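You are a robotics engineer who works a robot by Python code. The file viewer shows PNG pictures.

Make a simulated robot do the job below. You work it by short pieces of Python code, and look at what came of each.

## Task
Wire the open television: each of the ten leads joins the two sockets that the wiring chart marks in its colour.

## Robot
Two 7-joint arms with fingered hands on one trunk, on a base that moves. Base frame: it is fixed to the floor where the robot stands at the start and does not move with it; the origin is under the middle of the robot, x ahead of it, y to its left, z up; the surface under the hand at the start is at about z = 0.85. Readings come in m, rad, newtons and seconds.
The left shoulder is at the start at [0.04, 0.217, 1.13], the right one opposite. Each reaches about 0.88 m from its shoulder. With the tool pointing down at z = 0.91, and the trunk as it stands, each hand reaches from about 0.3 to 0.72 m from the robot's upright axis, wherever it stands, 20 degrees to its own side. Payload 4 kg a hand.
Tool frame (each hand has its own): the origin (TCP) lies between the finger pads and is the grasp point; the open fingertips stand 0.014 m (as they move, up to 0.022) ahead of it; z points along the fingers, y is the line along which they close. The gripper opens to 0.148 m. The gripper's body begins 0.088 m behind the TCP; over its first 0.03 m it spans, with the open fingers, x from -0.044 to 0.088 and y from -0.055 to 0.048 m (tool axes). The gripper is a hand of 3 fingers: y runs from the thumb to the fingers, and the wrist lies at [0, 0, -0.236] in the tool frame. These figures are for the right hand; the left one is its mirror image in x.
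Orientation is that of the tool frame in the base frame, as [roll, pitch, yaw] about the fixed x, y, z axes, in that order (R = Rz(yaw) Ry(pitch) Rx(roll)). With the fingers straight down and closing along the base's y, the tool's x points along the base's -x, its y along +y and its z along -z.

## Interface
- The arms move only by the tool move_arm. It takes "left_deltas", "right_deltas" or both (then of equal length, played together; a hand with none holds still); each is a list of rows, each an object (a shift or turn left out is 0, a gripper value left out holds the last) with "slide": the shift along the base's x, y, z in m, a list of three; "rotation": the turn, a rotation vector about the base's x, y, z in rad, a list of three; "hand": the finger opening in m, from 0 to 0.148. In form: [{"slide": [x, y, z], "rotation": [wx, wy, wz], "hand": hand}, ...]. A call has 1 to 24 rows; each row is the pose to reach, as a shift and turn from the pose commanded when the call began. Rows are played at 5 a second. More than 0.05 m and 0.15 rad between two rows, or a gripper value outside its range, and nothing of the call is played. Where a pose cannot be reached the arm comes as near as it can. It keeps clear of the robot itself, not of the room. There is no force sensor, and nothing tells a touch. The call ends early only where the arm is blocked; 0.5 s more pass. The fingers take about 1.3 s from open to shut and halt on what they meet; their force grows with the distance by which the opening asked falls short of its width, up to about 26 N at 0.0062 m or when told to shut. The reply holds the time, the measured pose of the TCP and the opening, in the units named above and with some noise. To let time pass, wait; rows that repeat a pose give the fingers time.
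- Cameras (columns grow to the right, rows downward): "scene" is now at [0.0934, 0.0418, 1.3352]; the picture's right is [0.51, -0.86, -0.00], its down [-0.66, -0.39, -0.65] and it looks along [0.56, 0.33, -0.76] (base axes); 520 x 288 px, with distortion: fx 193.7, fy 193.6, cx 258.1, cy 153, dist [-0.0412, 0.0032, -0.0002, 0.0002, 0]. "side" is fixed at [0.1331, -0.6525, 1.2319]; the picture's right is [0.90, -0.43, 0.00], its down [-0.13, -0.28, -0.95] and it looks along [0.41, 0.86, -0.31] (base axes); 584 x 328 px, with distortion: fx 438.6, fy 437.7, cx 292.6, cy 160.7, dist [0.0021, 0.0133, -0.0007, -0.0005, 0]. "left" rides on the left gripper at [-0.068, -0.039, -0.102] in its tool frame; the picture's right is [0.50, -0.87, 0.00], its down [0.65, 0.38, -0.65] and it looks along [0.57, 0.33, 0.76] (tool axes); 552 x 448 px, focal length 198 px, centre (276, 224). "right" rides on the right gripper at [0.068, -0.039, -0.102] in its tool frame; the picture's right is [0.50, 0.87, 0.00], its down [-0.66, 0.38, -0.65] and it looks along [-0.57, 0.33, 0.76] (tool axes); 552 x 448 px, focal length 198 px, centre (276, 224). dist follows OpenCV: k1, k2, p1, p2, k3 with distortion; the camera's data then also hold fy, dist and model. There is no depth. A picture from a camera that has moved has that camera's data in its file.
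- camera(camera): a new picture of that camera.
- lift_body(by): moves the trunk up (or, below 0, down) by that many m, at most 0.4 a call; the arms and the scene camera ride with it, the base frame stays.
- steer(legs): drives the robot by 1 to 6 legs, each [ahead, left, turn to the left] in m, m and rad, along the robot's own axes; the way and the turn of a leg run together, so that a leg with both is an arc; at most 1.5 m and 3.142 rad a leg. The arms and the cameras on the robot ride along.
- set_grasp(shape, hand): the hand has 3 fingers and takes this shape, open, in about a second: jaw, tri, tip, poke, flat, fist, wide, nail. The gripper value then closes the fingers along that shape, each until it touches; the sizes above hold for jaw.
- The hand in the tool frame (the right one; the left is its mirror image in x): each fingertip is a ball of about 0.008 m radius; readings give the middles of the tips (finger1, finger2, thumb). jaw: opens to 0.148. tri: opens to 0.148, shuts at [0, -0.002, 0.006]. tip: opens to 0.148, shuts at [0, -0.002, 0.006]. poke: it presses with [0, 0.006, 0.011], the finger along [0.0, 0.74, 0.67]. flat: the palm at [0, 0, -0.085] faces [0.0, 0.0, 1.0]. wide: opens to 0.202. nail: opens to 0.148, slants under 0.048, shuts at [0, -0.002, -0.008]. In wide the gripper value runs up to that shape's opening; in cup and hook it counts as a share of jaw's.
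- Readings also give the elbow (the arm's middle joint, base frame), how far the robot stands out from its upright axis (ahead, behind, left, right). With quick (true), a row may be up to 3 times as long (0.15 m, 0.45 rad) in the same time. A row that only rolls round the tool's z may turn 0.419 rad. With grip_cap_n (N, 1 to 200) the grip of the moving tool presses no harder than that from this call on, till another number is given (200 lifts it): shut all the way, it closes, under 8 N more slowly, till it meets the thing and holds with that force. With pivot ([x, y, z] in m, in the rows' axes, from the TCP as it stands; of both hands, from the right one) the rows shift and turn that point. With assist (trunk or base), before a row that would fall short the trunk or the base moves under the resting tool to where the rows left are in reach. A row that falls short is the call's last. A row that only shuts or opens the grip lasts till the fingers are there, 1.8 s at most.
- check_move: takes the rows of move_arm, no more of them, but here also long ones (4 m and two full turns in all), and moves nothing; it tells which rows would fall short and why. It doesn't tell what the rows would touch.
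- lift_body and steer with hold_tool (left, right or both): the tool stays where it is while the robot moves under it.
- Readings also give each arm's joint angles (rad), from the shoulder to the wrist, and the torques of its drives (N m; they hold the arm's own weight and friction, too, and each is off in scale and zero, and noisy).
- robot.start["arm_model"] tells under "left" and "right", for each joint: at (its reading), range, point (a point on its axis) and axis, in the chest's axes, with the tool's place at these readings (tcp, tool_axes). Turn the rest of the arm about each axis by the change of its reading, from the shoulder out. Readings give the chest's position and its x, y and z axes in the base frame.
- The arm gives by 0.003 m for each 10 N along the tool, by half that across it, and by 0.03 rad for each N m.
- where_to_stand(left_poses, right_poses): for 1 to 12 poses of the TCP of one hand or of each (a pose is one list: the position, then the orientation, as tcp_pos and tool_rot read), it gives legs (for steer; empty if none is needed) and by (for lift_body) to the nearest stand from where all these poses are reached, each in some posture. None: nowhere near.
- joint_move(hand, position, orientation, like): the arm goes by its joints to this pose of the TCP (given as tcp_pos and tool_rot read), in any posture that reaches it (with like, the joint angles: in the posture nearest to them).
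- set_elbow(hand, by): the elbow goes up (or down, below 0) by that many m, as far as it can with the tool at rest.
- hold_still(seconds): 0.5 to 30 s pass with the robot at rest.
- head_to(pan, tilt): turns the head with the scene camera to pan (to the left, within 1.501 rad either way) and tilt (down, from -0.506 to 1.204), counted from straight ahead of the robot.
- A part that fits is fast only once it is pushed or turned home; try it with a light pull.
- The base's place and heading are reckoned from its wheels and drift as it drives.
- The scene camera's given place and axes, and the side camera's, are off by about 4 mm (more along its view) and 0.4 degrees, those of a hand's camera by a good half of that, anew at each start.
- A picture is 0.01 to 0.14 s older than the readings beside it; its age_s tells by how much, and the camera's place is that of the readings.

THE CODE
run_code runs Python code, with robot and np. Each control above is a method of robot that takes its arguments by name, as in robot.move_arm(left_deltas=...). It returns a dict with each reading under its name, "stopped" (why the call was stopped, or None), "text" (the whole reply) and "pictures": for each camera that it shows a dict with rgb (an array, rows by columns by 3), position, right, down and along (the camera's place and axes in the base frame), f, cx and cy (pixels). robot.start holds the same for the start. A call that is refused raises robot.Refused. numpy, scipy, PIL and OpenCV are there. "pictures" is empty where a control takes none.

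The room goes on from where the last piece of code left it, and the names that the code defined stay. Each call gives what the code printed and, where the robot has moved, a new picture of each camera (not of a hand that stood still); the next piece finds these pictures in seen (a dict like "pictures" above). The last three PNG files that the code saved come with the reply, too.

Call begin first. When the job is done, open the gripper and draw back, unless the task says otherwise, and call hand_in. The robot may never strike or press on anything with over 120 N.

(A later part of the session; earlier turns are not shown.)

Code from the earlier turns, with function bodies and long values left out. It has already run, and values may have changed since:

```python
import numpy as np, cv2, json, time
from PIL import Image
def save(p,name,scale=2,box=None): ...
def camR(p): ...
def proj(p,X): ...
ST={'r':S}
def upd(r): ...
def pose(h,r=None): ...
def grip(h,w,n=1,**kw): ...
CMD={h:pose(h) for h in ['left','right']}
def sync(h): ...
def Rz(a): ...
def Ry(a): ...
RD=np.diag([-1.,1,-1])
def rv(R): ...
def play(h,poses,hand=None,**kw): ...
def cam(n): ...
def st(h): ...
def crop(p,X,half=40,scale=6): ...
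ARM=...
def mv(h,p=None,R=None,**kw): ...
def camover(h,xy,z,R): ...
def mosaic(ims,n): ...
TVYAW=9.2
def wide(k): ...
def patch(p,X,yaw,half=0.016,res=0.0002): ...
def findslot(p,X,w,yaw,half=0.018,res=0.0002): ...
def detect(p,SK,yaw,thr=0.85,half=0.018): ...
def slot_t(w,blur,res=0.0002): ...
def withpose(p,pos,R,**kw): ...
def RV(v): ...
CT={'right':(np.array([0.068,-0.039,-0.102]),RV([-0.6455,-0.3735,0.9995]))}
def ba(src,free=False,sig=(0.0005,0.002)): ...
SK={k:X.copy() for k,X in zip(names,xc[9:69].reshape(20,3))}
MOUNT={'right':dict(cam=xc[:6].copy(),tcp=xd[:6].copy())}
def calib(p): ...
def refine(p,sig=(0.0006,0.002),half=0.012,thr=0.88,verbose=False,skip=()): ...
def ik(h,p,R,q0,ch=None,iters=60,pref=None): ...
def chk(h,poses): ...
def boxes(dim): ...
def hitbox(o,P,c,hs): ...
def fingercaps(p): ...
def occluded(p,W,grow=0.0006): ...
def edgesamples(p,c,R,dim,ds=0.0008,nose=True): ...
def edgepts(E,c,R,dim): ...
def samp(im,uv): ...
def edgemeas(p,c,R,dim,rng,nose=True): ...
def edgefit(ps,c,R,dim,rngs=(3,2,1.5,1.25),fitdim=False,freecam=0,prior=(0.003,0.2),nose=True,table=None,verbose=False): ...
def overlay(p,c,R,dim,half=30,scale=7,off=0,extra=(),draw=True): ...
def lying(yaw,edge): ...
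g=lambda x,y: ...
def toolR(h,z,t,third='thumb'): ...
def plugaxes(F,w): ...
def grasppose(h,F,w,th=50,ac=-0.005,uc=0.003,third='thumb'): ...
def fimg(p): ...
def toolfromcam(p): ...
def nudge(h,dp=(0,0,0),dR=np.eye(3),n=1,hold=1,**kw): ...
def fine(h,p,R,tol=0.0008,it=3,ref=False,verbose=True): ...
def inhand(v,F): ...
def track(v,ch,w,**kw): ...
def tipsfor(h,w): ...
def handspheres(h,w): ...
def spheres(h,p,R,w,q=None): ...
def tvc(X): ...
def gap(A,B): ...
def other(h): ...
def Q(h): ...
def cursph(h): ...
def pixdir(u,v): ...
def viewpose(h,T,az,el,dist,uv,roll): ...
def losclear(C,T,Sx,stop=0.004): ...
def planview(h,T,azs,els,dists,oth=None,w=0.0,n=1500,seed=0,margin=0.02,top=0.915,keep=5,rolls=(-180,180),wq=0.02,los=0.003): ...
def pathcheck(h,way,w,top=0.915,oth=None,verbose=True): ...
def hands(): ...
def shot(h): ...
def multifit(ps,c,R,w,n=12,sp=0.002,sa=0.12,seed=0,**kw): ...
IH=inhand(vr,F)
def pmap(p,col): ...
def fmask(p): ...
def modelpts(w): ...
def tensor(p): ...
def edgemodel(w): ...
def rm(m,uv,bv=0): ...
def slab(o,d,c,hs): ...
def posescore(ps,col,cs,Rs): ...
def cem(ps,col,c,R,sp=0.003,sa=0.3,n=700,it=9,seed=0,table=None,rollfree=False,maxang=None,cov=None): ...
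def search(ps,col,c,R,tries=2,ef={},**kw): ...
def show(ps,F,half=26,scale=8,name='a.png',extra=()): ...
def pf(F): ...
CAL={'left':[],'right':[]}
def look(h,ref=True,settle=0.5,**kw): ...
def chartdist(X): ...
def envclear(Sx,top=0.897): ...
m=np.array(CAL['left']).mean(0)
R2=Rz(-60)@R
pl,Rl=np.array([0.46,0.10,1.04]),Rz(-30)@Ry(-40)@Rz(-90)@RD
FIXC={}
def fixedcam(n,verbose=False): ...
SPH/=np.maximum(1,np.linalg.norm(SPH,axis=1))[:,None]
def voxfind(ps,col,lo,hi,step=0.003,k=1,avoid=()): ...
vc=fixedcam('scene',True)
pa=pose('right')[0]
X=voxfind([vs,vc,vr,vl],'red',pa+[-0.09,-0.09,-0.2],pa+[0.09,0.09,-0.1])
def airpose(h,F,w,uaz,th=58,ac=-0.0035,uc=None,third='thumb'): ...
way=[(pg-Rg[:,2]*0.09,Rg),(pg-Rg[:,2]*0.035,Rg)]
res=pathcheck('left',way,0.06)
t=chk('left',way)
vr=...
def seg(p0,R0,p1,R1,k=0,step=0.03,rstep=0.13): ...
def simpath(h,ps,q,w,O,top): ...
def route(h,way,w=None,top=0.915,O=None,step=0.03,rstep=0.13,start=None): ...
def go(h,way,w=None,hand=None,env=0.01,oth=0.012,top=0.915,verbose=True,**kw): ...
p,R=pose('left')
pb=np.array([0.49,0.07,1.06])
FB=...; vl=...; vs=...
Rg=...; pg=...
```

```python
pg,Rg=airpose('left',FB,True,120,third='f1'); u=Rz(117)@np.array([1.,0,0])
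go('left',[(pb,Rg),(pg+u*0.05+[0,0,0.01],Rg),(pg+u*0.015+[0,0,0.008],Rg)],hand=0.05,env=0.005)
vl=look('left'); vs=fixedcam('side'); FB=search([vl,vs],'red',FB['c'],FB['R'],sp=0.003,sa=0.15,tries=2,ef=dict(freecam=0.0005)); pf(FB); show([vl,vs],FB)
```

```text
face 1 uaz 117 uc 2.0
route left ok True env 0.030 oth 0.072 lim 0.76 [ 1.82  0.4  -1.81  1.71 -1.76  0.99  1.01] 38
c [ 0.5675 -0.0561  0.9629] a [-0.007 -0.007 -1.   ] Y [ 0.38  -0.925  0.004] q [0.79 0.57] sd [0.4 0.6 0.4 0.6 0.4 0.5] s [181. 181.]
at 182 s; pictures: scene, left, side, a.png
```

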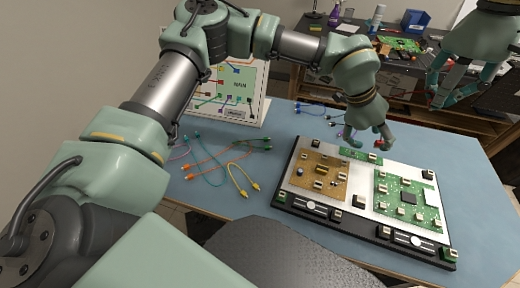

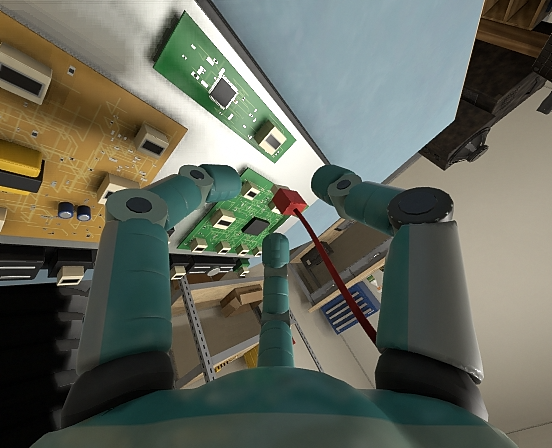

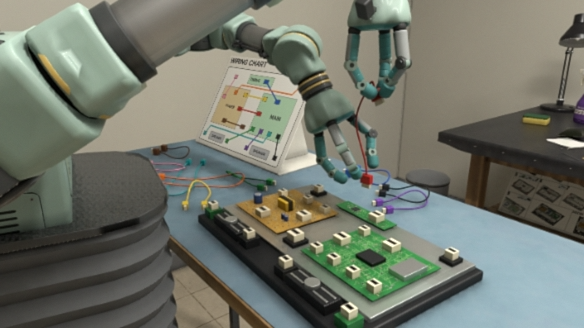

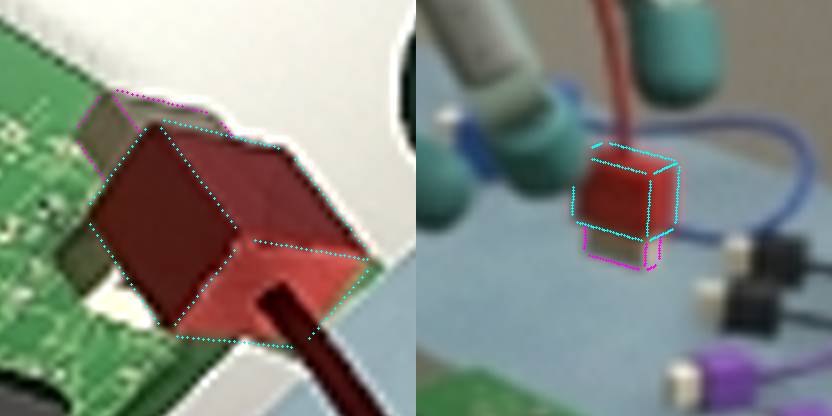

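```python
def fine(h,p,R,tol=0.0007,it=3,ref=True,verbose=True,gain=0.85,rtol=0.015):
    log=[]
    for i in range(it+1):
        v=look(h,ref,settle=0); pt,Rt=toolfromcam(v); e=p-pt; er=rv(R@Rt.T); log.append(np.round(e*1000,1).tolist())
        if (np.linalg.norm(e)<tol and np.linalg.norm(er)<rtol) or i==it: break
        sync(h); nudge(h,e*(gain if np.linalg.norm(e)<0.003 else 1),RV(er) if np.linalg.norm(er)>0.008 else np.eye(3),n=max(1,int(np.linalg.norm(e)/0.006)),hold=2)
    if verbose: print('  fine',log,np.round(np.degrees(er),1))
    return v
pg,Rg=airpose('left',FB,True,112,third='f1')
vl=fine('left',pg,Rg,it=1); grip('left',0.032); vl=fine('left',pg,Rg,it=2); vs=fixedcam('side')
FB=search([vl,vs],'red',FB['c'],FB['R'],sp=0.002,sa=0.1,tries=1,ef=dict(freecam=0.0005)); pf(FB)
pg2,Rg2=airpose('left',FB,True,112,third='f1'); print((pg2-toolfromcam(vl)[0])*1000,np.degrees(rv(Rg2@Rg.T)))
show([vl,vs],FB,40,6)
if np.linalg.norm(pg2-toolfromcam(vl)[0])<0.0015:
    IHB=inhand(vl,FB); r=grip('left',0.0); vl=look('left'); print(r['left_width'],vl['tips']*1000)
    vs=fixedcam('side'); vr=look('right',settle=0); show([vl,vs,vr],dict(FB,offs=np.zeros((3,3))),40,6,'b.png')
```

```text
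face 1 uaz 112 uc 2.0
  fine [[5.7, -11.7, -9.3], [0.1, -0.0, 0.3]] [ 0.4 -0.   0. ]
  fine [[0.1, -0.6, -0.5], [-0.2, 0.0, 0.0]] [0.5 0.  0. ]
c [ 0.5668 -0.0572  0.9626] a [-0.004  0.021 -1.   ] Y [ 0.382 -0.924 -0.021] q [0.82 0.49] sd [0.4 0.5 0.4 0.5 0.4 0.5] s [175.]
face 1 uaz 112 uc 2.0
[-0.851  -1.1282 -0.0638] [ 1.6066 -0.1271  0.1337]
0.0088 [[ -2.1  -0.5   4.3]
 [  9.3   7.9   7.2]
 [  0.  -11.6   6.6]]
at 190 s; pictures: scene, left, side, a.png, b.png
```

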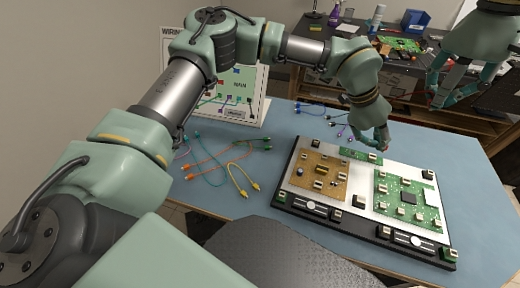

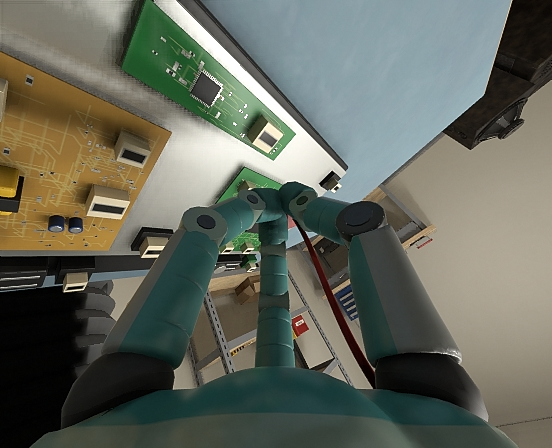

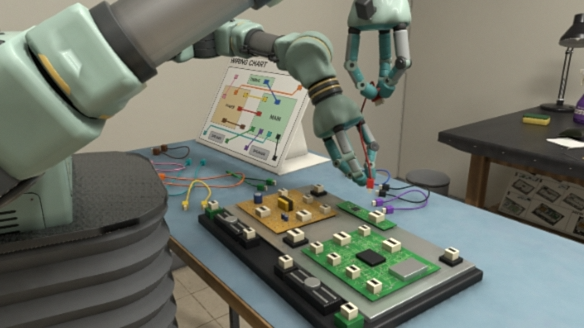

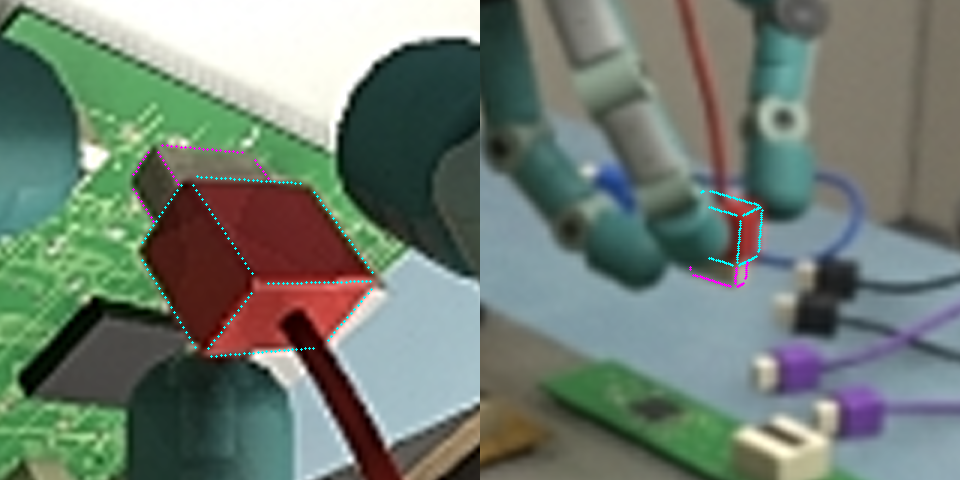

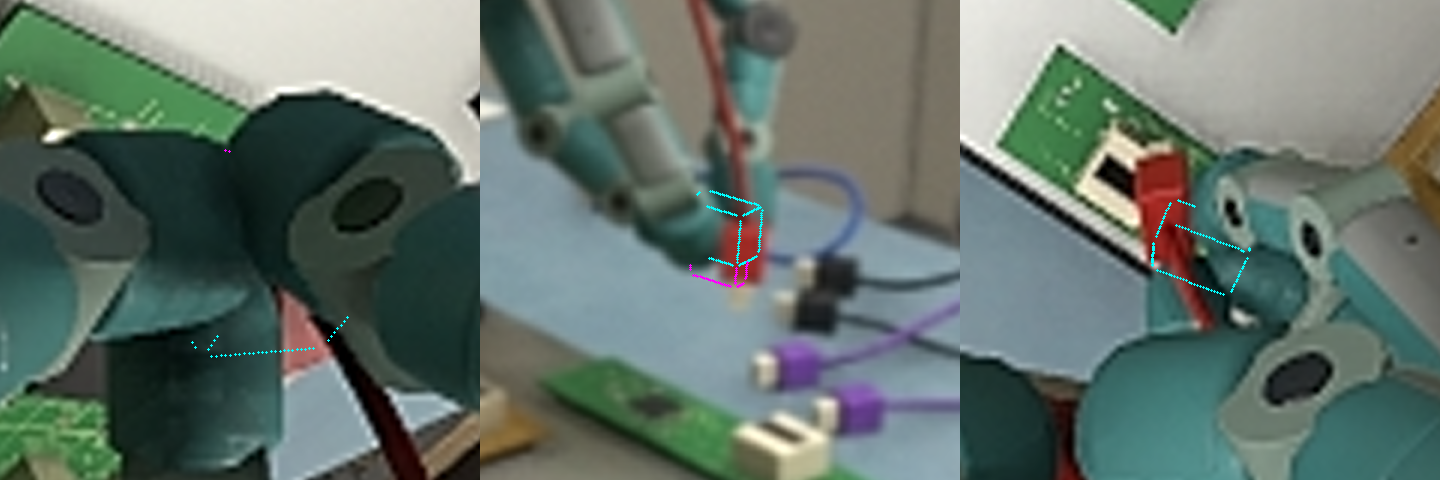

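```python
grip('left',0.05); upd(robot.hold_still(seconds=2))
for i in range(2):
    vl=look('left',settle=1); vs=fixedcam('side'); vr=look('right',settle=0)
    FB=search([vl,vs,vr],'red',FB['c'],Ry(90),sp=0.003,sa=0.1,rollfree=True,tries=2,ef=dict(freecam=0.0005)); pf(FB)
show([vl,vs,vr],FB,40,6); st('right')
```

```text
c [ 0.5675 -0.0583  0.9614] a [-0.038 -0.1   -0.994] Y [ 0.982 -0.187 -0.019] q [0.84 0.66 0.64] sd [0.3 0.4 0.4 0.5 0.3 0.7] s [224. 225.]
c [ 0.5675 -0.0582  0.9614] a [-0.037 -0.101 -0.994] Y [ 0.982 -0.187 -0.018] q [0.83 0.61 0.65] sd [0.3 0.4 0.4 0.5 0.4 0.8] s [224. 223.]
right tcp [ 0.5487 -0.1012  1.1284] z [ 0.0195 -0.0802 -0.9966] y [-0.2003  0.9763 -0.0825] w 0.0151 q [2.15, 0.255, -1.852, 1.206, -1.81, 2.122, 1.531] err [-1.3 -1.2 -1.6]
at 196 s; pictures: scene, left, side, a.png
```

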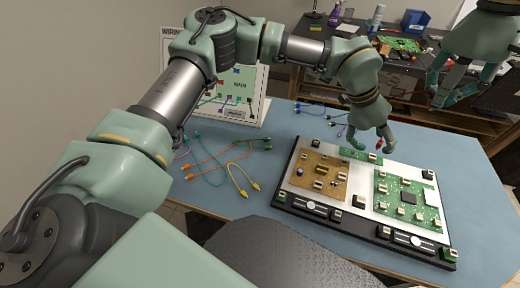

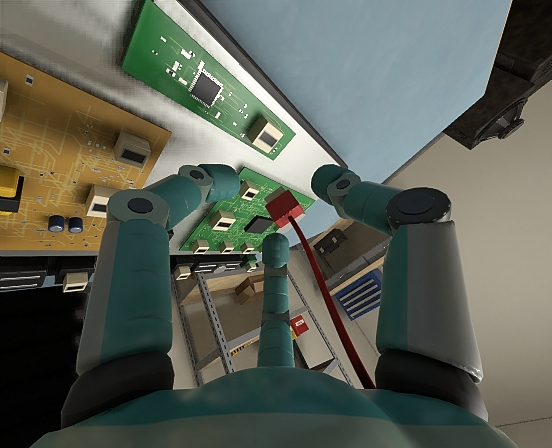

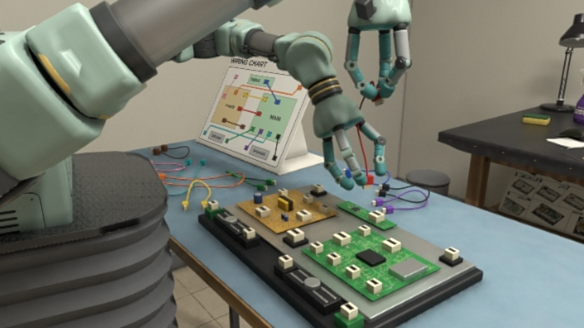

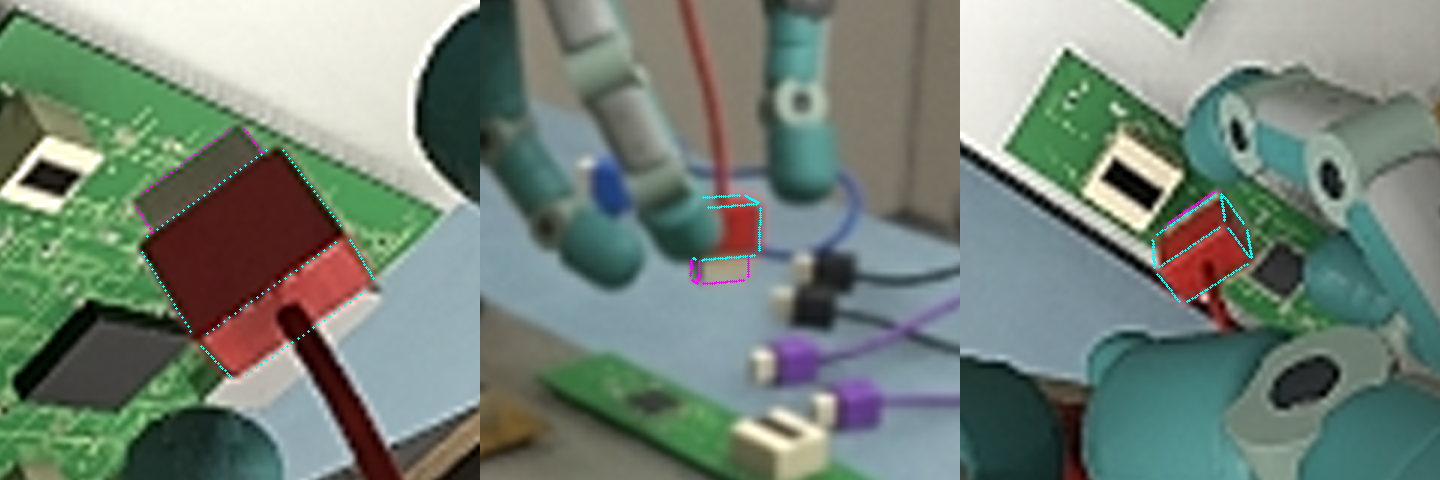

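```python
FB['R']=FB['R']
pg,Rg=airpose('left',FB,True,169,third='f1'); u2=Rz(169)@np.array([1.,0,0]); p,R=pose('left')
go('left',[(p+u*0.03,R),(pg+u2*0.03,Rg),(pg+u2*0.008+[0,0,0.004],Rg)],hand=0.05,env=0.005,oth=0.01)
def approach(h,F,col,uaz,third,wopen=0.032,extra=('side',),**kw):
    for i in range(3):
        v=look(h); ps=[v]+[fixedcam(n) for n in extra]
        F=search(ps,col,F['c'],F['R'],sp=0.002,sa=0.1,tries=1,ef=dict(freecam=0.0005)); pf(F)
        pg,Rg=airpose(h,F,wide(col),uaz,third=third,**kw); pt,Rt=toolfromcam(v); e=pg-pt; er=np.degrees(rv(Rg@Rt.T)); print('   err',np.round(e*1000,1),np.round(er,1))
        if np.linalg.norm(e)<0.001 and np.linalg.norm(er)<2.5 and ST['r'][h+'_width']<wopen+0.004: break
        fine(h,pg,Rg,it=2,tol=0.0005)
        if ST['r'][h+'_width']>wopen+0.004: grip(h,wopen)
    return F,ps
FB,ps=approach('left',FB,'red',169,'f1')
ims=[crop(ps[0],FB['c'],36,5)]
for w in [0.022,0.018,0.014]:
    r=grip('left',w,grip_cap_n=3); vl=look('left'); print(w,r['left_width'],(vl['tips']*1000).round(1).tolist()); ims.append(crop(vl,FB['c'],36,5))
Image.fromarray(mosaic(ims,4)).save('a.png')
```

```text
face 1 uaz 169 uc 2.0
route left ok True env 0.021 oth 0.034 lim 0.59 [ 1.91  0.19 -1.88  1.81 -2.22  1.3   2.27] 10
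c [ 0.5682 -0.058   0.9613] a [-0.026 -0.105 -0.994] Y [ 0.985 -0.173 -0.007] q [0.83 0.57] sd [0.4 0.5 0.4 0.5 0.5 0.6] s [165.]
face 1 uaz 170 uc 2.0
   err [ 7.6 -1.1 -4. ] [-0.7 -0.9  0.9]
  fine [[7.6, -1.1, -4.0], [0.1, 0.5, 0.4], [-0.5, 0.1, -0.0]] [ 0.   0.  -0.2]
c [ 0.5681 -0.0579  0.9615] a [-0.042 -0.087 -0.995] Y [ 0.984 -0.173 -0.027] q [0.83 0.54] sd [0.4 0.5 0.4 0.4 0.5 0.6] s [150.]
face 1 uaz 170 uc 2.0
   err [-0.4  0.3  0.6] [ 1.1  1.  -0.1]
0.022 0.0231 [[-15.3, 9.1, 5.5], [15.3, 8.1, 4.7], [-0.3, -18.7, 6.2]]
0.018 0.0183 [[-14.3, 8.1, 5.7], [14.7, 9.0, 6.3], [-0.1, -16.9, 6.0]]
0.014 0.0167 [[-10.9, 6.5, 4.1], [11.5, 7.0, 5.4], [0.0, -15.5, 4.9]]
at 209 s; pictures: scene, left, side, a.png
```

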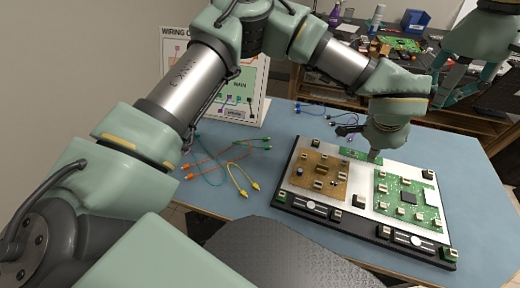

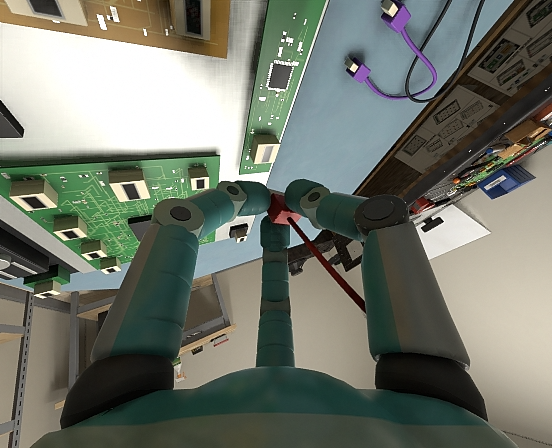

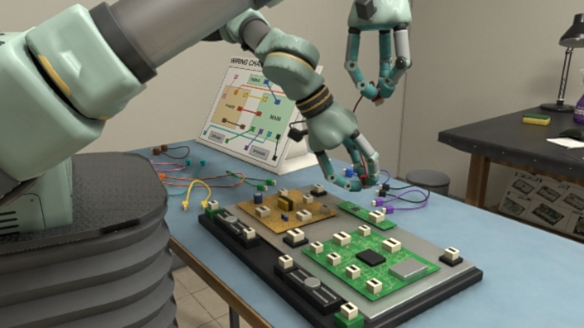

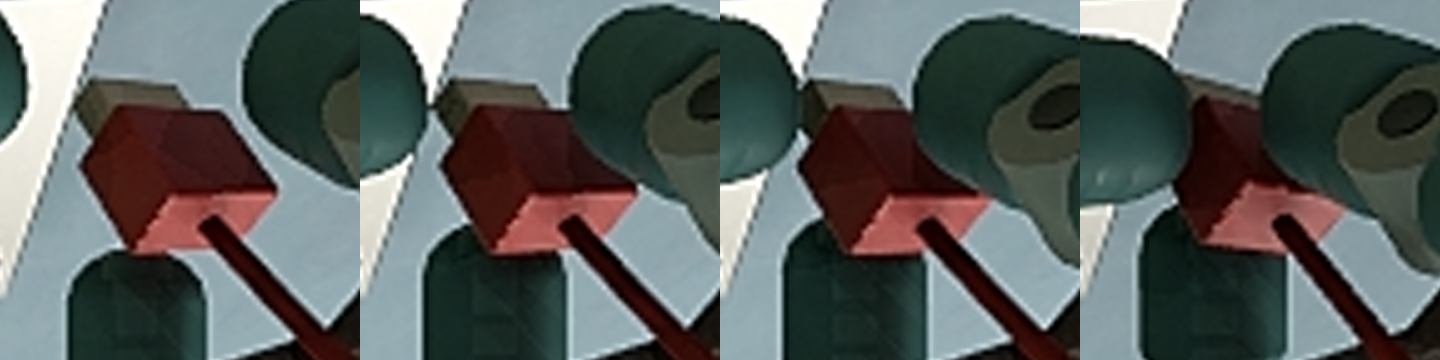

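```python
def tipsinplug(v,F): 
    pt,Rt=toolfromcam(v); return np.round(((pt+v['tips']@Rt.T)-F['c'])@F['R']*1000,1).tolist()
def obs2(h,F,col,sp=0.0015,sa=0.15,both=True):
    v=look(h); ps=[v,fixedcam('side')]+([look(other(h),settle=0)] if both else [])
    F=search(ps,col,F['c'],F['R'],sp=sp,sa=sa,tries=2,ef=dict(freecam=0.0005)); pf(F); IH=inhand(v,F)
    print('   w',ST['r'][h+'_width'],'tips',tipsinplug(v,F),'theta %.0f'%np.degrees(np.arcsin(IH[1][2,0]))); return F,ps
ims=[]
FB,ps=obs2('left',FB,'red'); ims+=[overlay(p,FB['c'],FB['R'],FB['dim'],28,6,o) for p,o in zip(ps,FB['offs'])]
for w in [0.0]:
    r=grip('left',w,grip_cap_n=3); FB,ps=obs2('left',FB,'red'); ims+=[overlay(p,FB['c'],FB['R'],FB['dim'],28,6,o) for p,o in zip(ps,FB['offs'])]
Image.fromarray(mosaic(ims,3)).save('a.png'); print(ps[0]['tips']*1000)
```

```text
c [ 0.5673 -0.0571  0.9617] a [ 0.056 -0.152 -0.987] Y [ 0.969 -0.231  0.091] q [0.75 0.54 0.59] sd [0.4 0.4 0.4 0.6 0.6 0.9] s [66. 66.]
   w 0.0167 tips [[5.7, -17.8, 2.1], [-1.4, 0.7, 12.6], [-3.2, -0.2, -12.6]] theta 63
c [ 0.5675 -0.0569  0.9619] a [ 0.047 -0.172 -0.984] Y [ 0.976 -0.204  0.082] q [0.69 0.53 0.69] sd [0.4 0.4 0.4 0.7 0.7 0.9] s [63. 63.]
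   w 0.0167 tips [[5.7, -16.9, 1.8], [-1.8, 0.6, 11.9], [-2.9, 0.9, -12.3]] theta 63
[[ -9.9   6.1   4.3]
 [ 11.7   5.7   4.9]
 [  0.5 -15.8   5.7]]
at 211 s; pictures: scene, side, a.png
```

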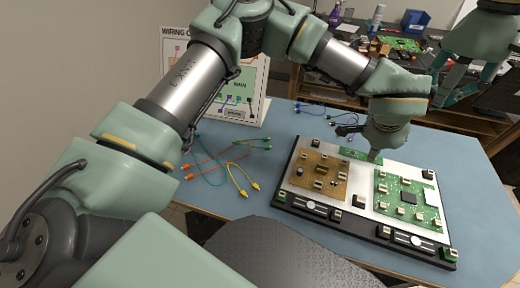

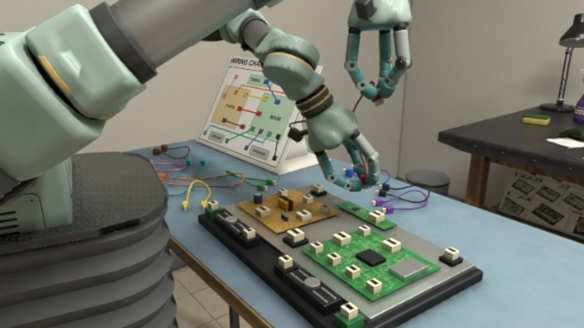

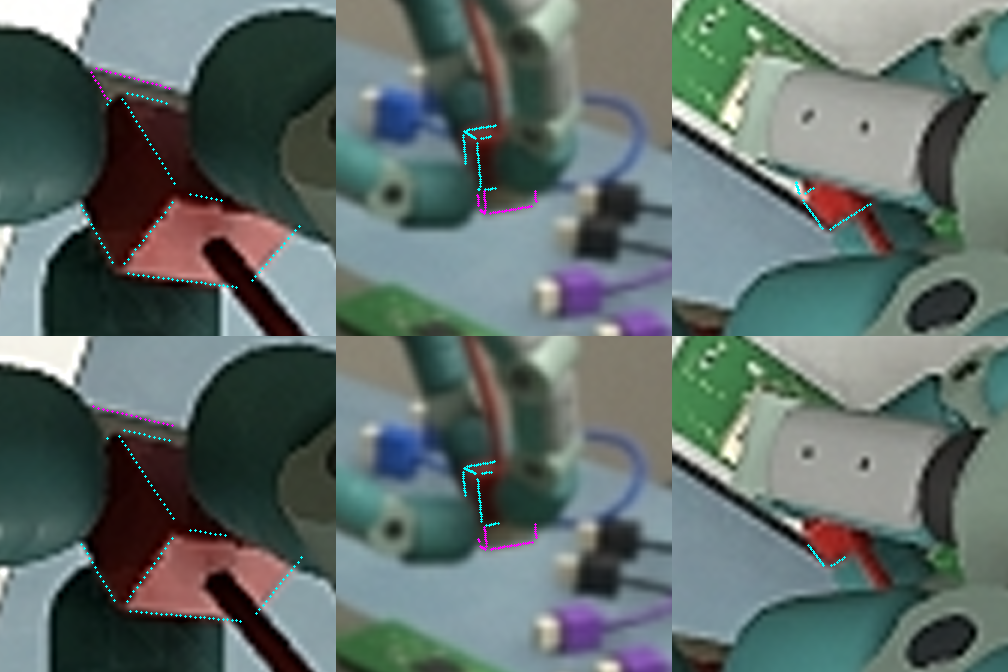

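```python
ims=[]
for cap in [6,10,15]:
    r=grip('left',0.0,n=2,grip_cap_n=cap); print('cap',cap); FB,ps=obs2('left',FB,'red'); ims+=[overlay(p,FB['c'],FB['R'],FB['dim'],28,5,o) for p,o in zip(ps,FB['offs'])]; print((ps[0]['tips']*1000).round(1).tolist())
    if FB['q'][0]<0.4: break
Image.fromarray(mosaic(ims,3)).save('a.png'); st('right')
```

```text
cap 6
c [ 0.5677 -0.0574  0.9616] a [ 0.093 -0.121 -0.988] Y [ 0.971 -0.209  0.117] q [0.6  0.65 0.74] sd [0.4 0.4 0.4 0.6 0.7 1.1] s [52. 52.]
   w 0.015 tips [[3.3, -17.3, 2.0], [-2.4, 0.1, 11.3], [-2.9, -0.7, -12.9]] theta 65
[[-9.3, 5.9, 3.0], [11.1, 5.9, 5.1], [-0.4, -15.4, 4.7]]
cap 10
c [ 0.5681 -0.0573  0.9618] a [ 0.132 -0.161 -0.978] Y [ 0.976 -0.15   0.156] q [0.6  0.58 0.61] sd [0.4 0.4 0.4 0.6 0.7 1.1] s [46. 46.]
   w 0.0143 tips [[3.2, -16.5, 1.5], [-1.9, -0.8, 11.5], [-3.2, -0.3, -12.7]] theta 67
[[-8.2, 5.7, 4.0], [11.1, 5.9, 5.1], [-0.4, -15.4, 4.7]]
cap 15
c [ 0.5683 -0.0573  0.9618] a [ 0.123 -0.172 -0.977] Y [ 0.973 -0.172  0.152] q [0.62 0.51 0.7 ] sd [0.4 0.4 0.4 0.7 0.7 1.3] s [46. 46.]
   w 0.0138 tips [[1.4, -15.9, 0.2], [-1.8, -0.8, 11.5], [-2.5, -0.8, -11.6]] theta 67
[[-7.7, 3.5, 2.7], [11.1, 5.9, 5.1], [-0.2, -14.3, 5.5]]
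right tcp [ 0.5487 -0.1016  1.1283] z [ 0.0195 -0.0802 -0.9966] y [-0.2003  0.9763 -0.0825] w 0.0151 q [2.152, 0.253, -1.852, 1.203, -1.81, 2.122, 1.527] err [-1.3 -1.6 -1.7]
at 215 s; pictures: scene, left, side, a.png
```

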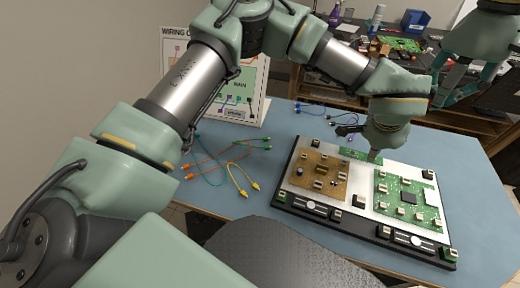

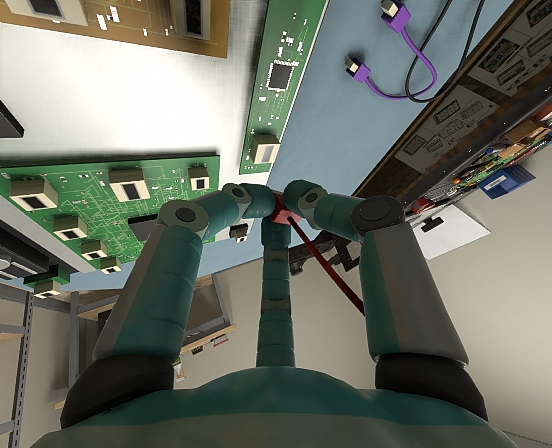

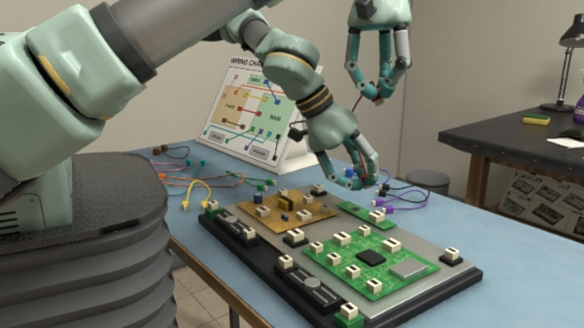

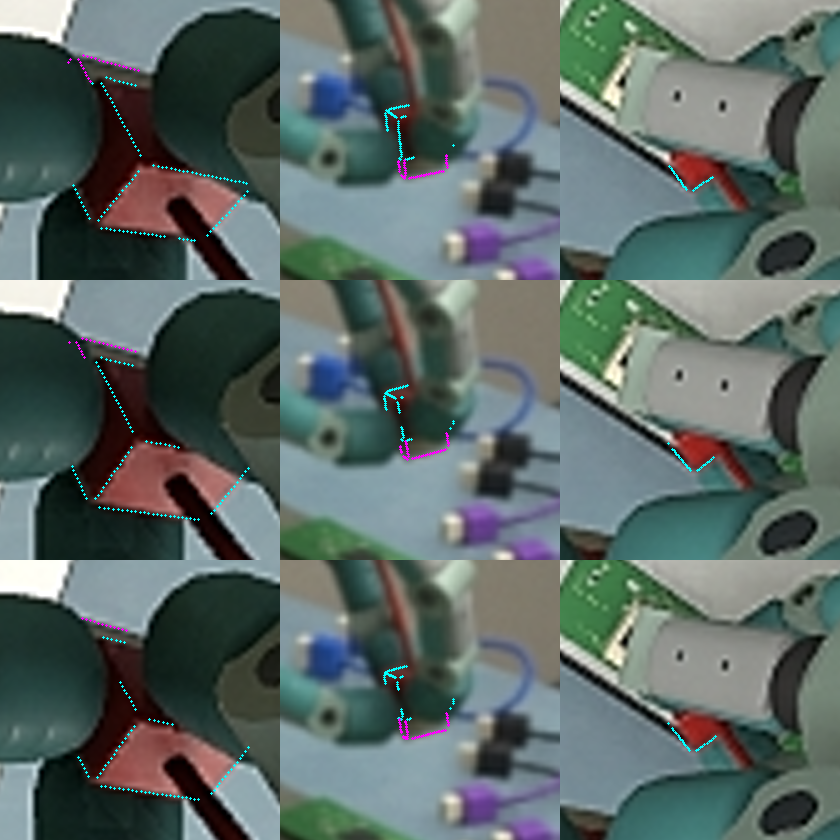

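```python
HELD={'left':inhand(ps[0],FB),'right':IH}
def plugtarget(k,Ydir,lift=0.0):
    y=Rz(TVYAW)@np.array([0,np.sign(Ydir)*1.,0]); a=np.array([0,0,-1.]); return SK[k]+[0,0,0.008+lift],np.stack([a,y,np.cross(a,y)],1)
def toolfor(IH,c,R):
    Rt=R@IH[1].T; return c-Rt@IH[0],Rt
def plugsph(h,p,R):
    if HELD.get(h) is None: return np.zeros((0,4))
    c,Rp=HELD[h]; return np.array([np.r_[p+R@(c+Rp[:,0]*s),r] for s,r in [(0,0.011),(0.009,0.007)]])
def route2(ways,top=0.915,step=0.03,rstep=0.13):
    hs=['left','right']; cur={h:(*pose(h),Q(h)) for h in hs}; out={h:[] for h in hs}; W={h:ST['r'][h+'_width'] for h in hs}; far=np.array([[9,9,9,0.]]); res=dict(ok=True,env={h:9 for h in hs},oth=9,dist=0)
    for i in range(len(ways['left'])):
        segs={}
        for h in hs:
            p0,R0,q=cur[h]; wp=ways[h][i] or (p0,R0); r=route(h,[wp],W[h],top,far,step,rstep,start=cur[h]); segs[h]=(r,wp)
            if not r['ok']: res['ok']=False; res['why']=(h,i,r['q']); return res
        n=max(len(segs[h][0]['ps']) for h in hs); pp={}
        for h in hs:
            L=[cur[h][:2]]+segs[h][0]['ps']; m=len(L)-1; pp[h]=[]
            for u in np.arange(1,n+1)/n*m:
                j=min(int(u),m-1); fr=u-j; pp[h].append((L[j][0]+(L[j+1][0]-L[j][0])*fr,RV(rv(L[j+1][1]@L[j][1].T)*fr)@L[j][1]))
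            out[h]+=pp[h]
        qs={h:cur[h][2] for h in hs}
        for j in range(n):
            Sx={}
            for h in hs:
                qs[h],e=ik(h,*pp[h][j],qs[h],iters=25); Sx[h]=spheres(h,*pp[h][j],W[h],qs[h]); res['env'][h]=min(res['env'][h],envclear(Sx[h],top).min())
            res['oth']=min(res['oth'],gap(Sx['left'],Sx['right'])); res['dist']=max(res['dist'],np.linalg.norm(pp['left'][j][0]-pp['right'][j][0]))
        for h in hs: cur[h]=(*pp[h][-1],qs[h])
    res['ps']=out; res['q']=qs; return res
def play2(ps):
    for h in ps: sync(h)
    n=len(ps['left'])
    for k in range(0,n+1,24):
        kw={}
        for h in ps:
            L=(ps[h]+[ps[h][-1]])[k:k+24]; p0,R0=CMD[h]; kw[h+'_deltas']=[{'slide':(p-p0).tolist(),'rotation':rv(R@R0.T).tolist()} for p,R in L]; CMD[h]=L[-1]
        r=upd(robot.move_arm(**kw))
        if r.get('stopped') or 'short' in r['text'].lower() or max(np.linalg.norm(pose(h)[0]-CMD[h][0]) for h in ps)>0.012:
            print('\n'.join(l for l in r['text'].split('\n') if ':' not in l[:32] or 'short' in l or 'stop' in l)); [sync(h) for h in ps]; raise RuntimeError('dual move fell short')
    return r
def pr2(r): print('route2',r['ok'],r.get('why'),{h:round(v,3) for h,v in r['env'].items()},'oth %.3f dist %.3f'%(r['oth'],r['dist']),{h:np.round(v,2).tolist() for h,v in r.get('q',{}).items()})
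c,R=plugtarget('redB',-1,0.025); pA,RA=toolfor(HELD['right'],c,R); qA,e=ik('right',pA,RA,Q('right')); print(pA,RA[:,2],qA,e)
SA=spheres('right',pA,RA,0.015,qA); SA0=spheres('right',pA-[0,0,0.025],RA,0.015,qA)
T=SK['redB']+[0,0,0.004]
V=planview('left',T,(60,190),(10,32),(0.12,0.19),oth=[SA0,SA],w=0.014,n=8000,margin=0.02,top=0.90,keep=8)
for c in V: print(round(c[0],3),c[1],'d %.3f'%np.linalg.norm(c[1]-pA),c[2][:,2],np.round(c[3],2),np.round(c[4][:3],2),np.round(c[4][3]),round(c[4][4]))
```

```text
[ 0.4873 -0.1186  0.9358] [-0.1172  0.4104 -0.9044] [ 1.5853  0.7098 -1.534   1.7197 -1.6879  1.5787  1.9656] 5.69726622741261e-06
0.107 [ 0.5801 -0.0603  0.9366] d 0.110 [ 0.4336 -0.5234 -0.7335] [ 1.54  0.4  -1.6   1.77 -2.31  1.05  2.85] [93.29 26.52  0.14] [91. 54.] 161
0.108 [ 0.5951 -0.0758  0.9428] d 0.116 [ 0.2763 -0.5848 -0.7627] [ 1.56  0.34 -1.58  1.54 -1.9   1.    2.29] [76.77 28.57  0.15] [84. 51.] 160
0.114 [ 0.3779 -0.1403  0.9367] d 0.112 [ 0.1341 -0.7798 -0.6115] [ 1.55  0.36 -1.73  2.22 -2.5   0.79  2.4 ] [138.04  14.95   0.15] [478.  90.] -173
0.118 [ 0.5589 -0.0593  0.9602] d 0.096 [ 0.5892 -0.5729 -0.5698] [ 1.39  0.47 -1.46  2.01 -2.77  1.17  2.85] [100.92  21.87   0.15] [116.  76.] 179
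0.12 [ 0.5724 -0.0653  0.93  ] d 0.101 [ 0.409  -0.5096 -0.757 ] [ 1.59  0.38 -1.67  1.77 -2.26  1.01  2.58] [89.12 22.16  0.15] [107. 138.] 171
0.126 [ 0.5761 -0.043   0.9562] d 0.118 [ 0.4184 -0.591  -0.6897] [ 1.54  0.49 -1.56  1.82 -2.23  0.97  2.73] [91.8  25.86  0.17] [110.  56.] 164
0.126 [ 0.55   -0.065   0.9754] d 0.092 [ 0.5392 -0.6945 -0.4763] [ 1.46  0.53 -1.58  2.03 -2.72  0.86  2.88] [96.6  20.95  0.15] [135.  69.] -174
0.129 [ 0.5884 -0.04    0.9471] d 0.129 [ 0.4236 -0.5475 -0.7216] [ 1.59  0.46 -1.64  1.76 -2.19  0.95  2.51] [83.94 22.03  0.18] [ 73. 111.] 172
at 215 s; pictures: none, as the robot has not moved
```

```python
c=V[4]; pL,RL=c[1]+[0,0.005,0.012],c[2]
ways={'left':[(pL+[0,0.02,0.03],RL),(pL+[0,0.01,0.01],RL),(pL,RL)],'right':[(np.array([0.53,-0.13,1.10]),RA),(pA+[0,-0.01,0.06],RA),(pA+[0,0,0.005],RA)]}
r=route2(ways,top=0.90); pr2(r)
if r['ok'] and r['oth']>0.012 and min(r['env'].values())>0.008 and r['dist']<0.18:
    play2(r['ps']); vr=look('right',verbose=True); vl=look('left',settle=0,verbose=True); vs=fixedcam('side')
    pt,Rt=toolfromcam(vr); FA=search([vl,vr,vs],'red',pt+Rt@HELD['right'][0],Rt@HELD['right'][1],sp=0.0015,sa=0.12,ef=dict(freecam=0.0003)); pf(FA); print(tipsinplug(vr,FA)); show([vl,vr,vs],FA,36,7)
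    print(inhand(vr,FA),HELD['right'])
```

```text
route2 True None {'left': np.float64(0.025), 'right': np.float64(0.022)} oth 0.033 dist 0.167 {'left': [1.61, 0.39, -1.67, 1.78, -2.23, 1.02, 2.56], 'right': [1.61, 0.71, -1.56, 1.72, -1.66, 1.57, 1.97]}
refine n 8 of 8 corr [ 0.3  0.5 -0.4 -1.   0.2  0.6] e [0.03 0.07 0.05 0.13 0.05 0.03 0.09 0.05]
refine n 1 of 1 corr [ 0.4  0.2  0.3 -0.1 -0.6  0.7] e [0.02]
c [ 0.488  -0.1077  0.9376] a [-0.058 -0.019 -0.998] Y [ 0.01  -1.     0.018] q [0.61 0.35 0.33] sd [0.2 0.4 0.2 0.5 0.3 0.5] s [139. 139.]
[[-5.4, 4.0, 9.4], [-5.3, 2.6, -11.1], [0.1, 15.9, -1.8]]
(array([-0.0005,  0.0064,  0.0088]), array([[-0.0002,  0.1228,  0.9924],
       [-0.4334, -0.8945,  0.1109],
       [ 0.9011, -0.43  ,  0.0536]])) (array([-0.0001,  0.0051,  0.0098]), array([[-0.0696, -0.0307,  0.9972],
       [-0.4211, -0.9053, -0.057 ],
       [ 0.9044, -0.4238,  0.0501]]))
at 220 s; pictures: scene, right, left, side, a.png
```

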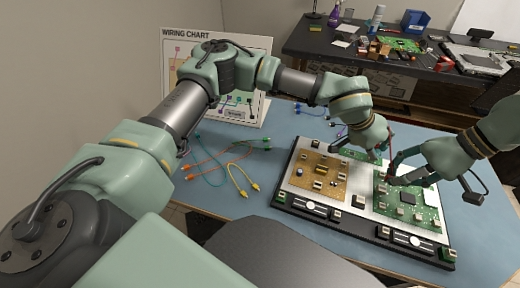

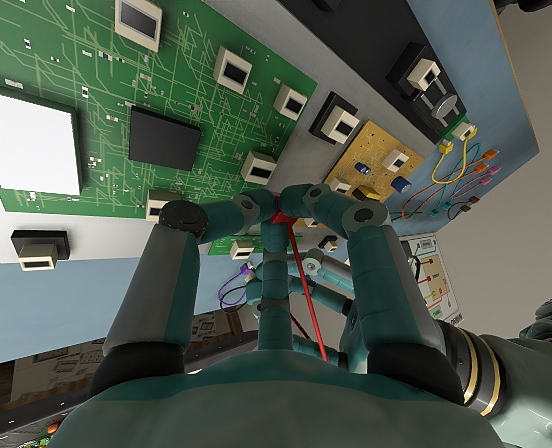

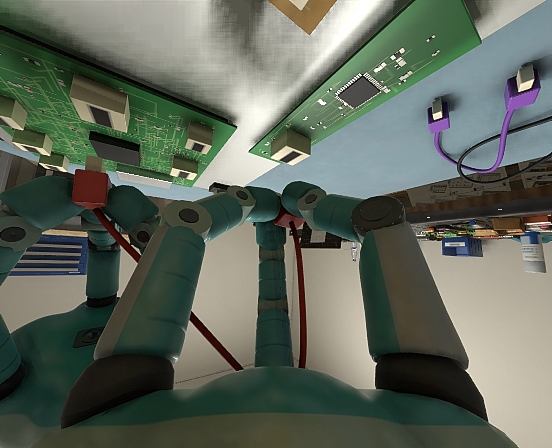

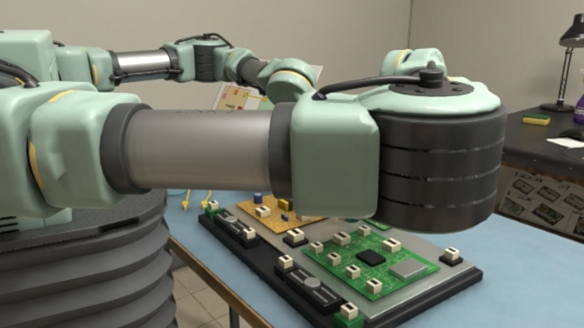

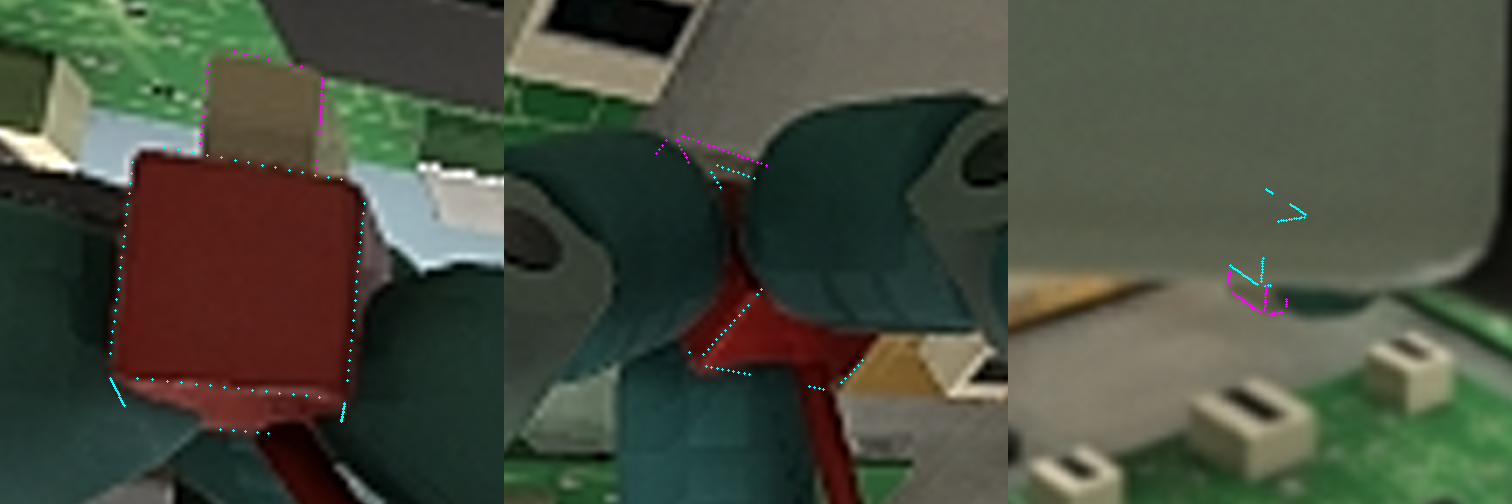

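```python
def findslot(p,X,w,yaw,half=0.018,res=0.0002):
    uv=proj(p,X)[0]
    if not(8<uv[0]<p['rgb'].shape[1]-8 and 6<uv[1]<p['rgb'].shape[0]-6): return None
    d=X-p['position']; L=np.linalg.norm(d); se=-d[2]/L; px=(d@p['along'])/p['f']
    if se<0.2 or px/se>0.0036: return None
    if occluded(p,X+np.array([[0,0,0],[0,0.006,0],[0,-0.006,0],[0.004,0,0],[-0.004,0,0]]),0.001).any(): return None
    im=patch(p,X,yaw,half,res); g=im.astype(np.float32).mean(2)
    t=slot_t(w,0.45*px/np.sqrt(se))
    m=cv2.matchTemplate(g,t,cv2.TM_CCOEFF_NORMED); _,sc,_,(c,r)=cv2.minMaxLoc(m)
    n=g.shape[0]//2; rr=(r+t.shape[0]//2-n)*res; cc=(c+t.shape[1]//2-n)*res; R=Rz(yaw)
    W=X-rr*R[:,0]-cc*R[:,1]
    return proj(p,W)[0],sc,W
def toframe(p,pt,Rt):
    q=withpose(p,Rt.T@(p['position']-pt),Rt.T@camR(p)); q['hands']=[(t,Rt.T@(c-pt),Rt.T@R) for t,c,R in p['hands']]; return q
def pair(h,verbose=False):
    v=look(h,verbose=verbose); o=look(other(h),settle=0,verbose=verbose,thr=0.82); pt,Rt=toolfromcam(v)
    hs=[(v['tips'],pt,Rt),(o['tips'],*toolfromcam(o))]; v['hands']=o['hands']=hs
    return v,o,pt,Rt
def fitheld(h,col,views,sp=0.001,sa=0.08,tries=2):
    F=search(views,col,*HELD[h],sp=sp,sa=sa,tries=tries,ef=dict(freecam=0.0003)); pf(F)
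    t=np.array(ST['r'][h+'_fingertips']); print('   tips',np.round((t-F['c'])@F['R']*1000,1).tolist(),'moved',np.round((F['c']-HELD[h][0])*1000,1),np.round(np.degrees(rv(HELD[h][1].T@F['R'])),1)); HELD[h]=(F['c'],F['R']); return F
VW=[]; c0,R0=plugtarget('redB',-1,0.02)
for yaw in (30,-30,0):
    go('right',[toolfor(HELD['right'],c0,Rz(yaw)@R0)],top=0.897,env=0.005); v,o,pt,Rt=pair('right',True); VW.append(toframe(o,pt,Rt))
VW.append(toframe(v,pt,Rt)); t0=time.time(); F=fitheld('right','red',VW); print(time.time()-t0,F['offs']*1000); show(VW,F,34,6)
```

```text
route right ok True env 0.015 oth 0.015 lim 0.89 [ 1.65  0.56 -1.68  1.48 -1.61  1.78  1.26] 5
refine n 7 of 7 corr [ 0.4 -0.   0.3 -0.8 -0.9  1.3] e [0.01 0.06 0.03 0.1  0.08 0.32 0.03]
refine n 5 of 5 corr [ 0.9  1.1  0.4  1.5  0.2 -1.4] e [0.16 0.09 0.1  0.21 0.12]
route right ok True env 0.017 oth 0.014 lim 0.27 [ 1.55  0.8  -1.5   1.97 -1.9   1.41  2.73] 9
refine n 9 of 10 corr [-0.   0.6 -0.6  0.4  0.6 -0.2] e [0.25 0.08 0.13 0.04 0.09 0.14 0.08 0.49 0.12 0.3 ]
refine n 5 of 5 corr [ 0.9  0.8  0.1  1.  -0.4 -0.9] e [0.25 0.24 0.08 0.11 0.04]
route right ok True env 0.018 oth 0.034 lim 0.79 [ 1.58  0.71 -1.55  1.72 -1.68  1.56  1.97] 5
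refine n 7 of 7 corr [ 0.7  0.6 -0.2 -0.8 -0.7 -0.1] e [0.06 0.07 0.05 0.07 0.08 0.15 0.08]
refine n 4 of 4 corr [0.7 0.9 0.4 1.3 0.3 0.9] e [0.07 0.06 0.29 0.07]
c [-0.0038  0.0027  0.0083] a [ 0.129 -0.078  0.989] Y [-0.003 -0.997 -0.078] q [0.28 0.33 0.39 0.23] sd [0.2 0.4 0.2 0.4 0.6 0.8] s [-24.  -8.]
   tips [[-0.8, -0.8, 9.6], [-2.6, -1.0, -1.0], [-1.9, 6.3, 3.7]] moved [-3.6 -2.4 -1.6] [  1.  -10.9 -20.7]
3.9289474487304688 [[-0.1723 -0.064   0.2294]
 [ 0.1487 -0.0448 -0.1764]
 [ 0.3766  0.0586  0.1558]
 [-0.335   0.0645 -0.2087]]
at 232 s; pictures: scene, right, side, a.png
```

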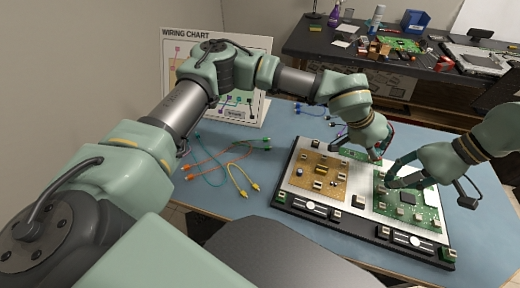

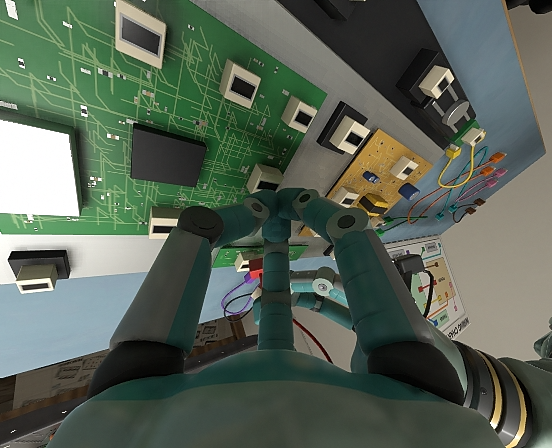

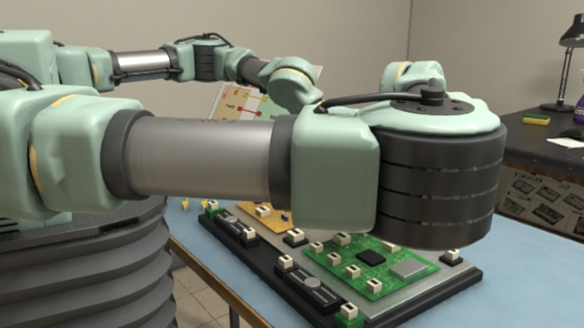

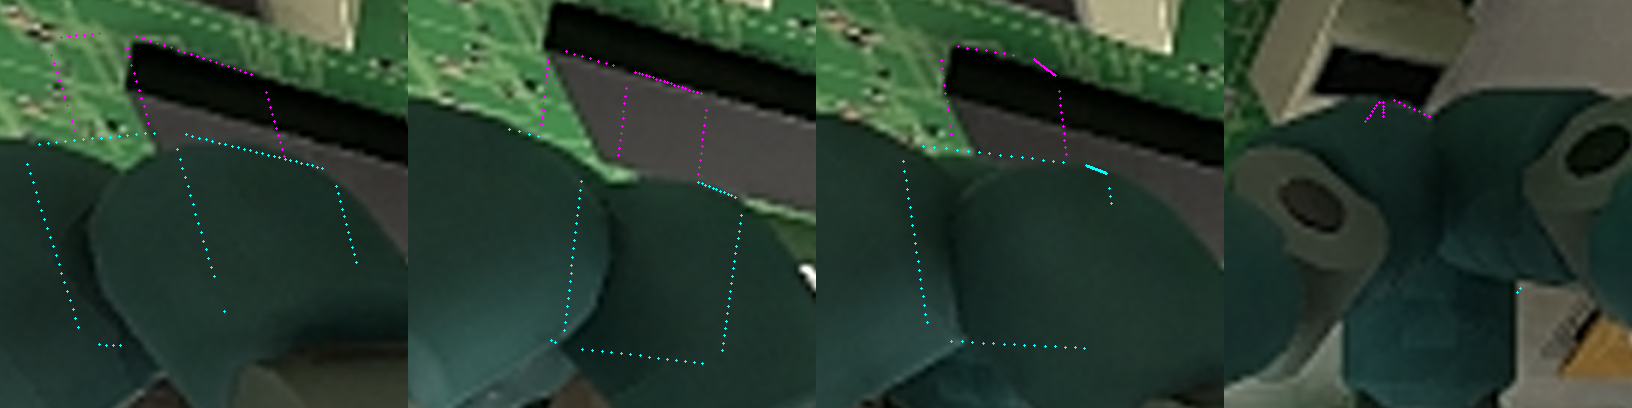

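```python
HELD['right']=None
vl=look('left',settle=0); vr=look('right',settle=0); vc=fixedcam('scene'); st('left'); print(vl['tips']*1000)
save(vl,'a.png',2,(100,100,450,448)); save(vc,'b.png',6,(320,90,460,200)); save(vr,'c.png',4,(190,220,400,380))
```

```text
left tcp [ 0.5732 -0.0623  0.9428] z [ 0.4076 -0.5128 -0.7555] y [-0.367  -0.8496  0.3787] w 0.0133 q [1.613, 0.387, -1.669, 1.77, -2.231, 1.014, 2.562] err [ 0.7704 -2.0385  0.7571]
[[ -5.5   3.    1.8]
 [  7.2   8.8   4. ]
 [  0.3 -14.1   4.3]]
at 232 s; pictures: a.png, b.png, c.png
```

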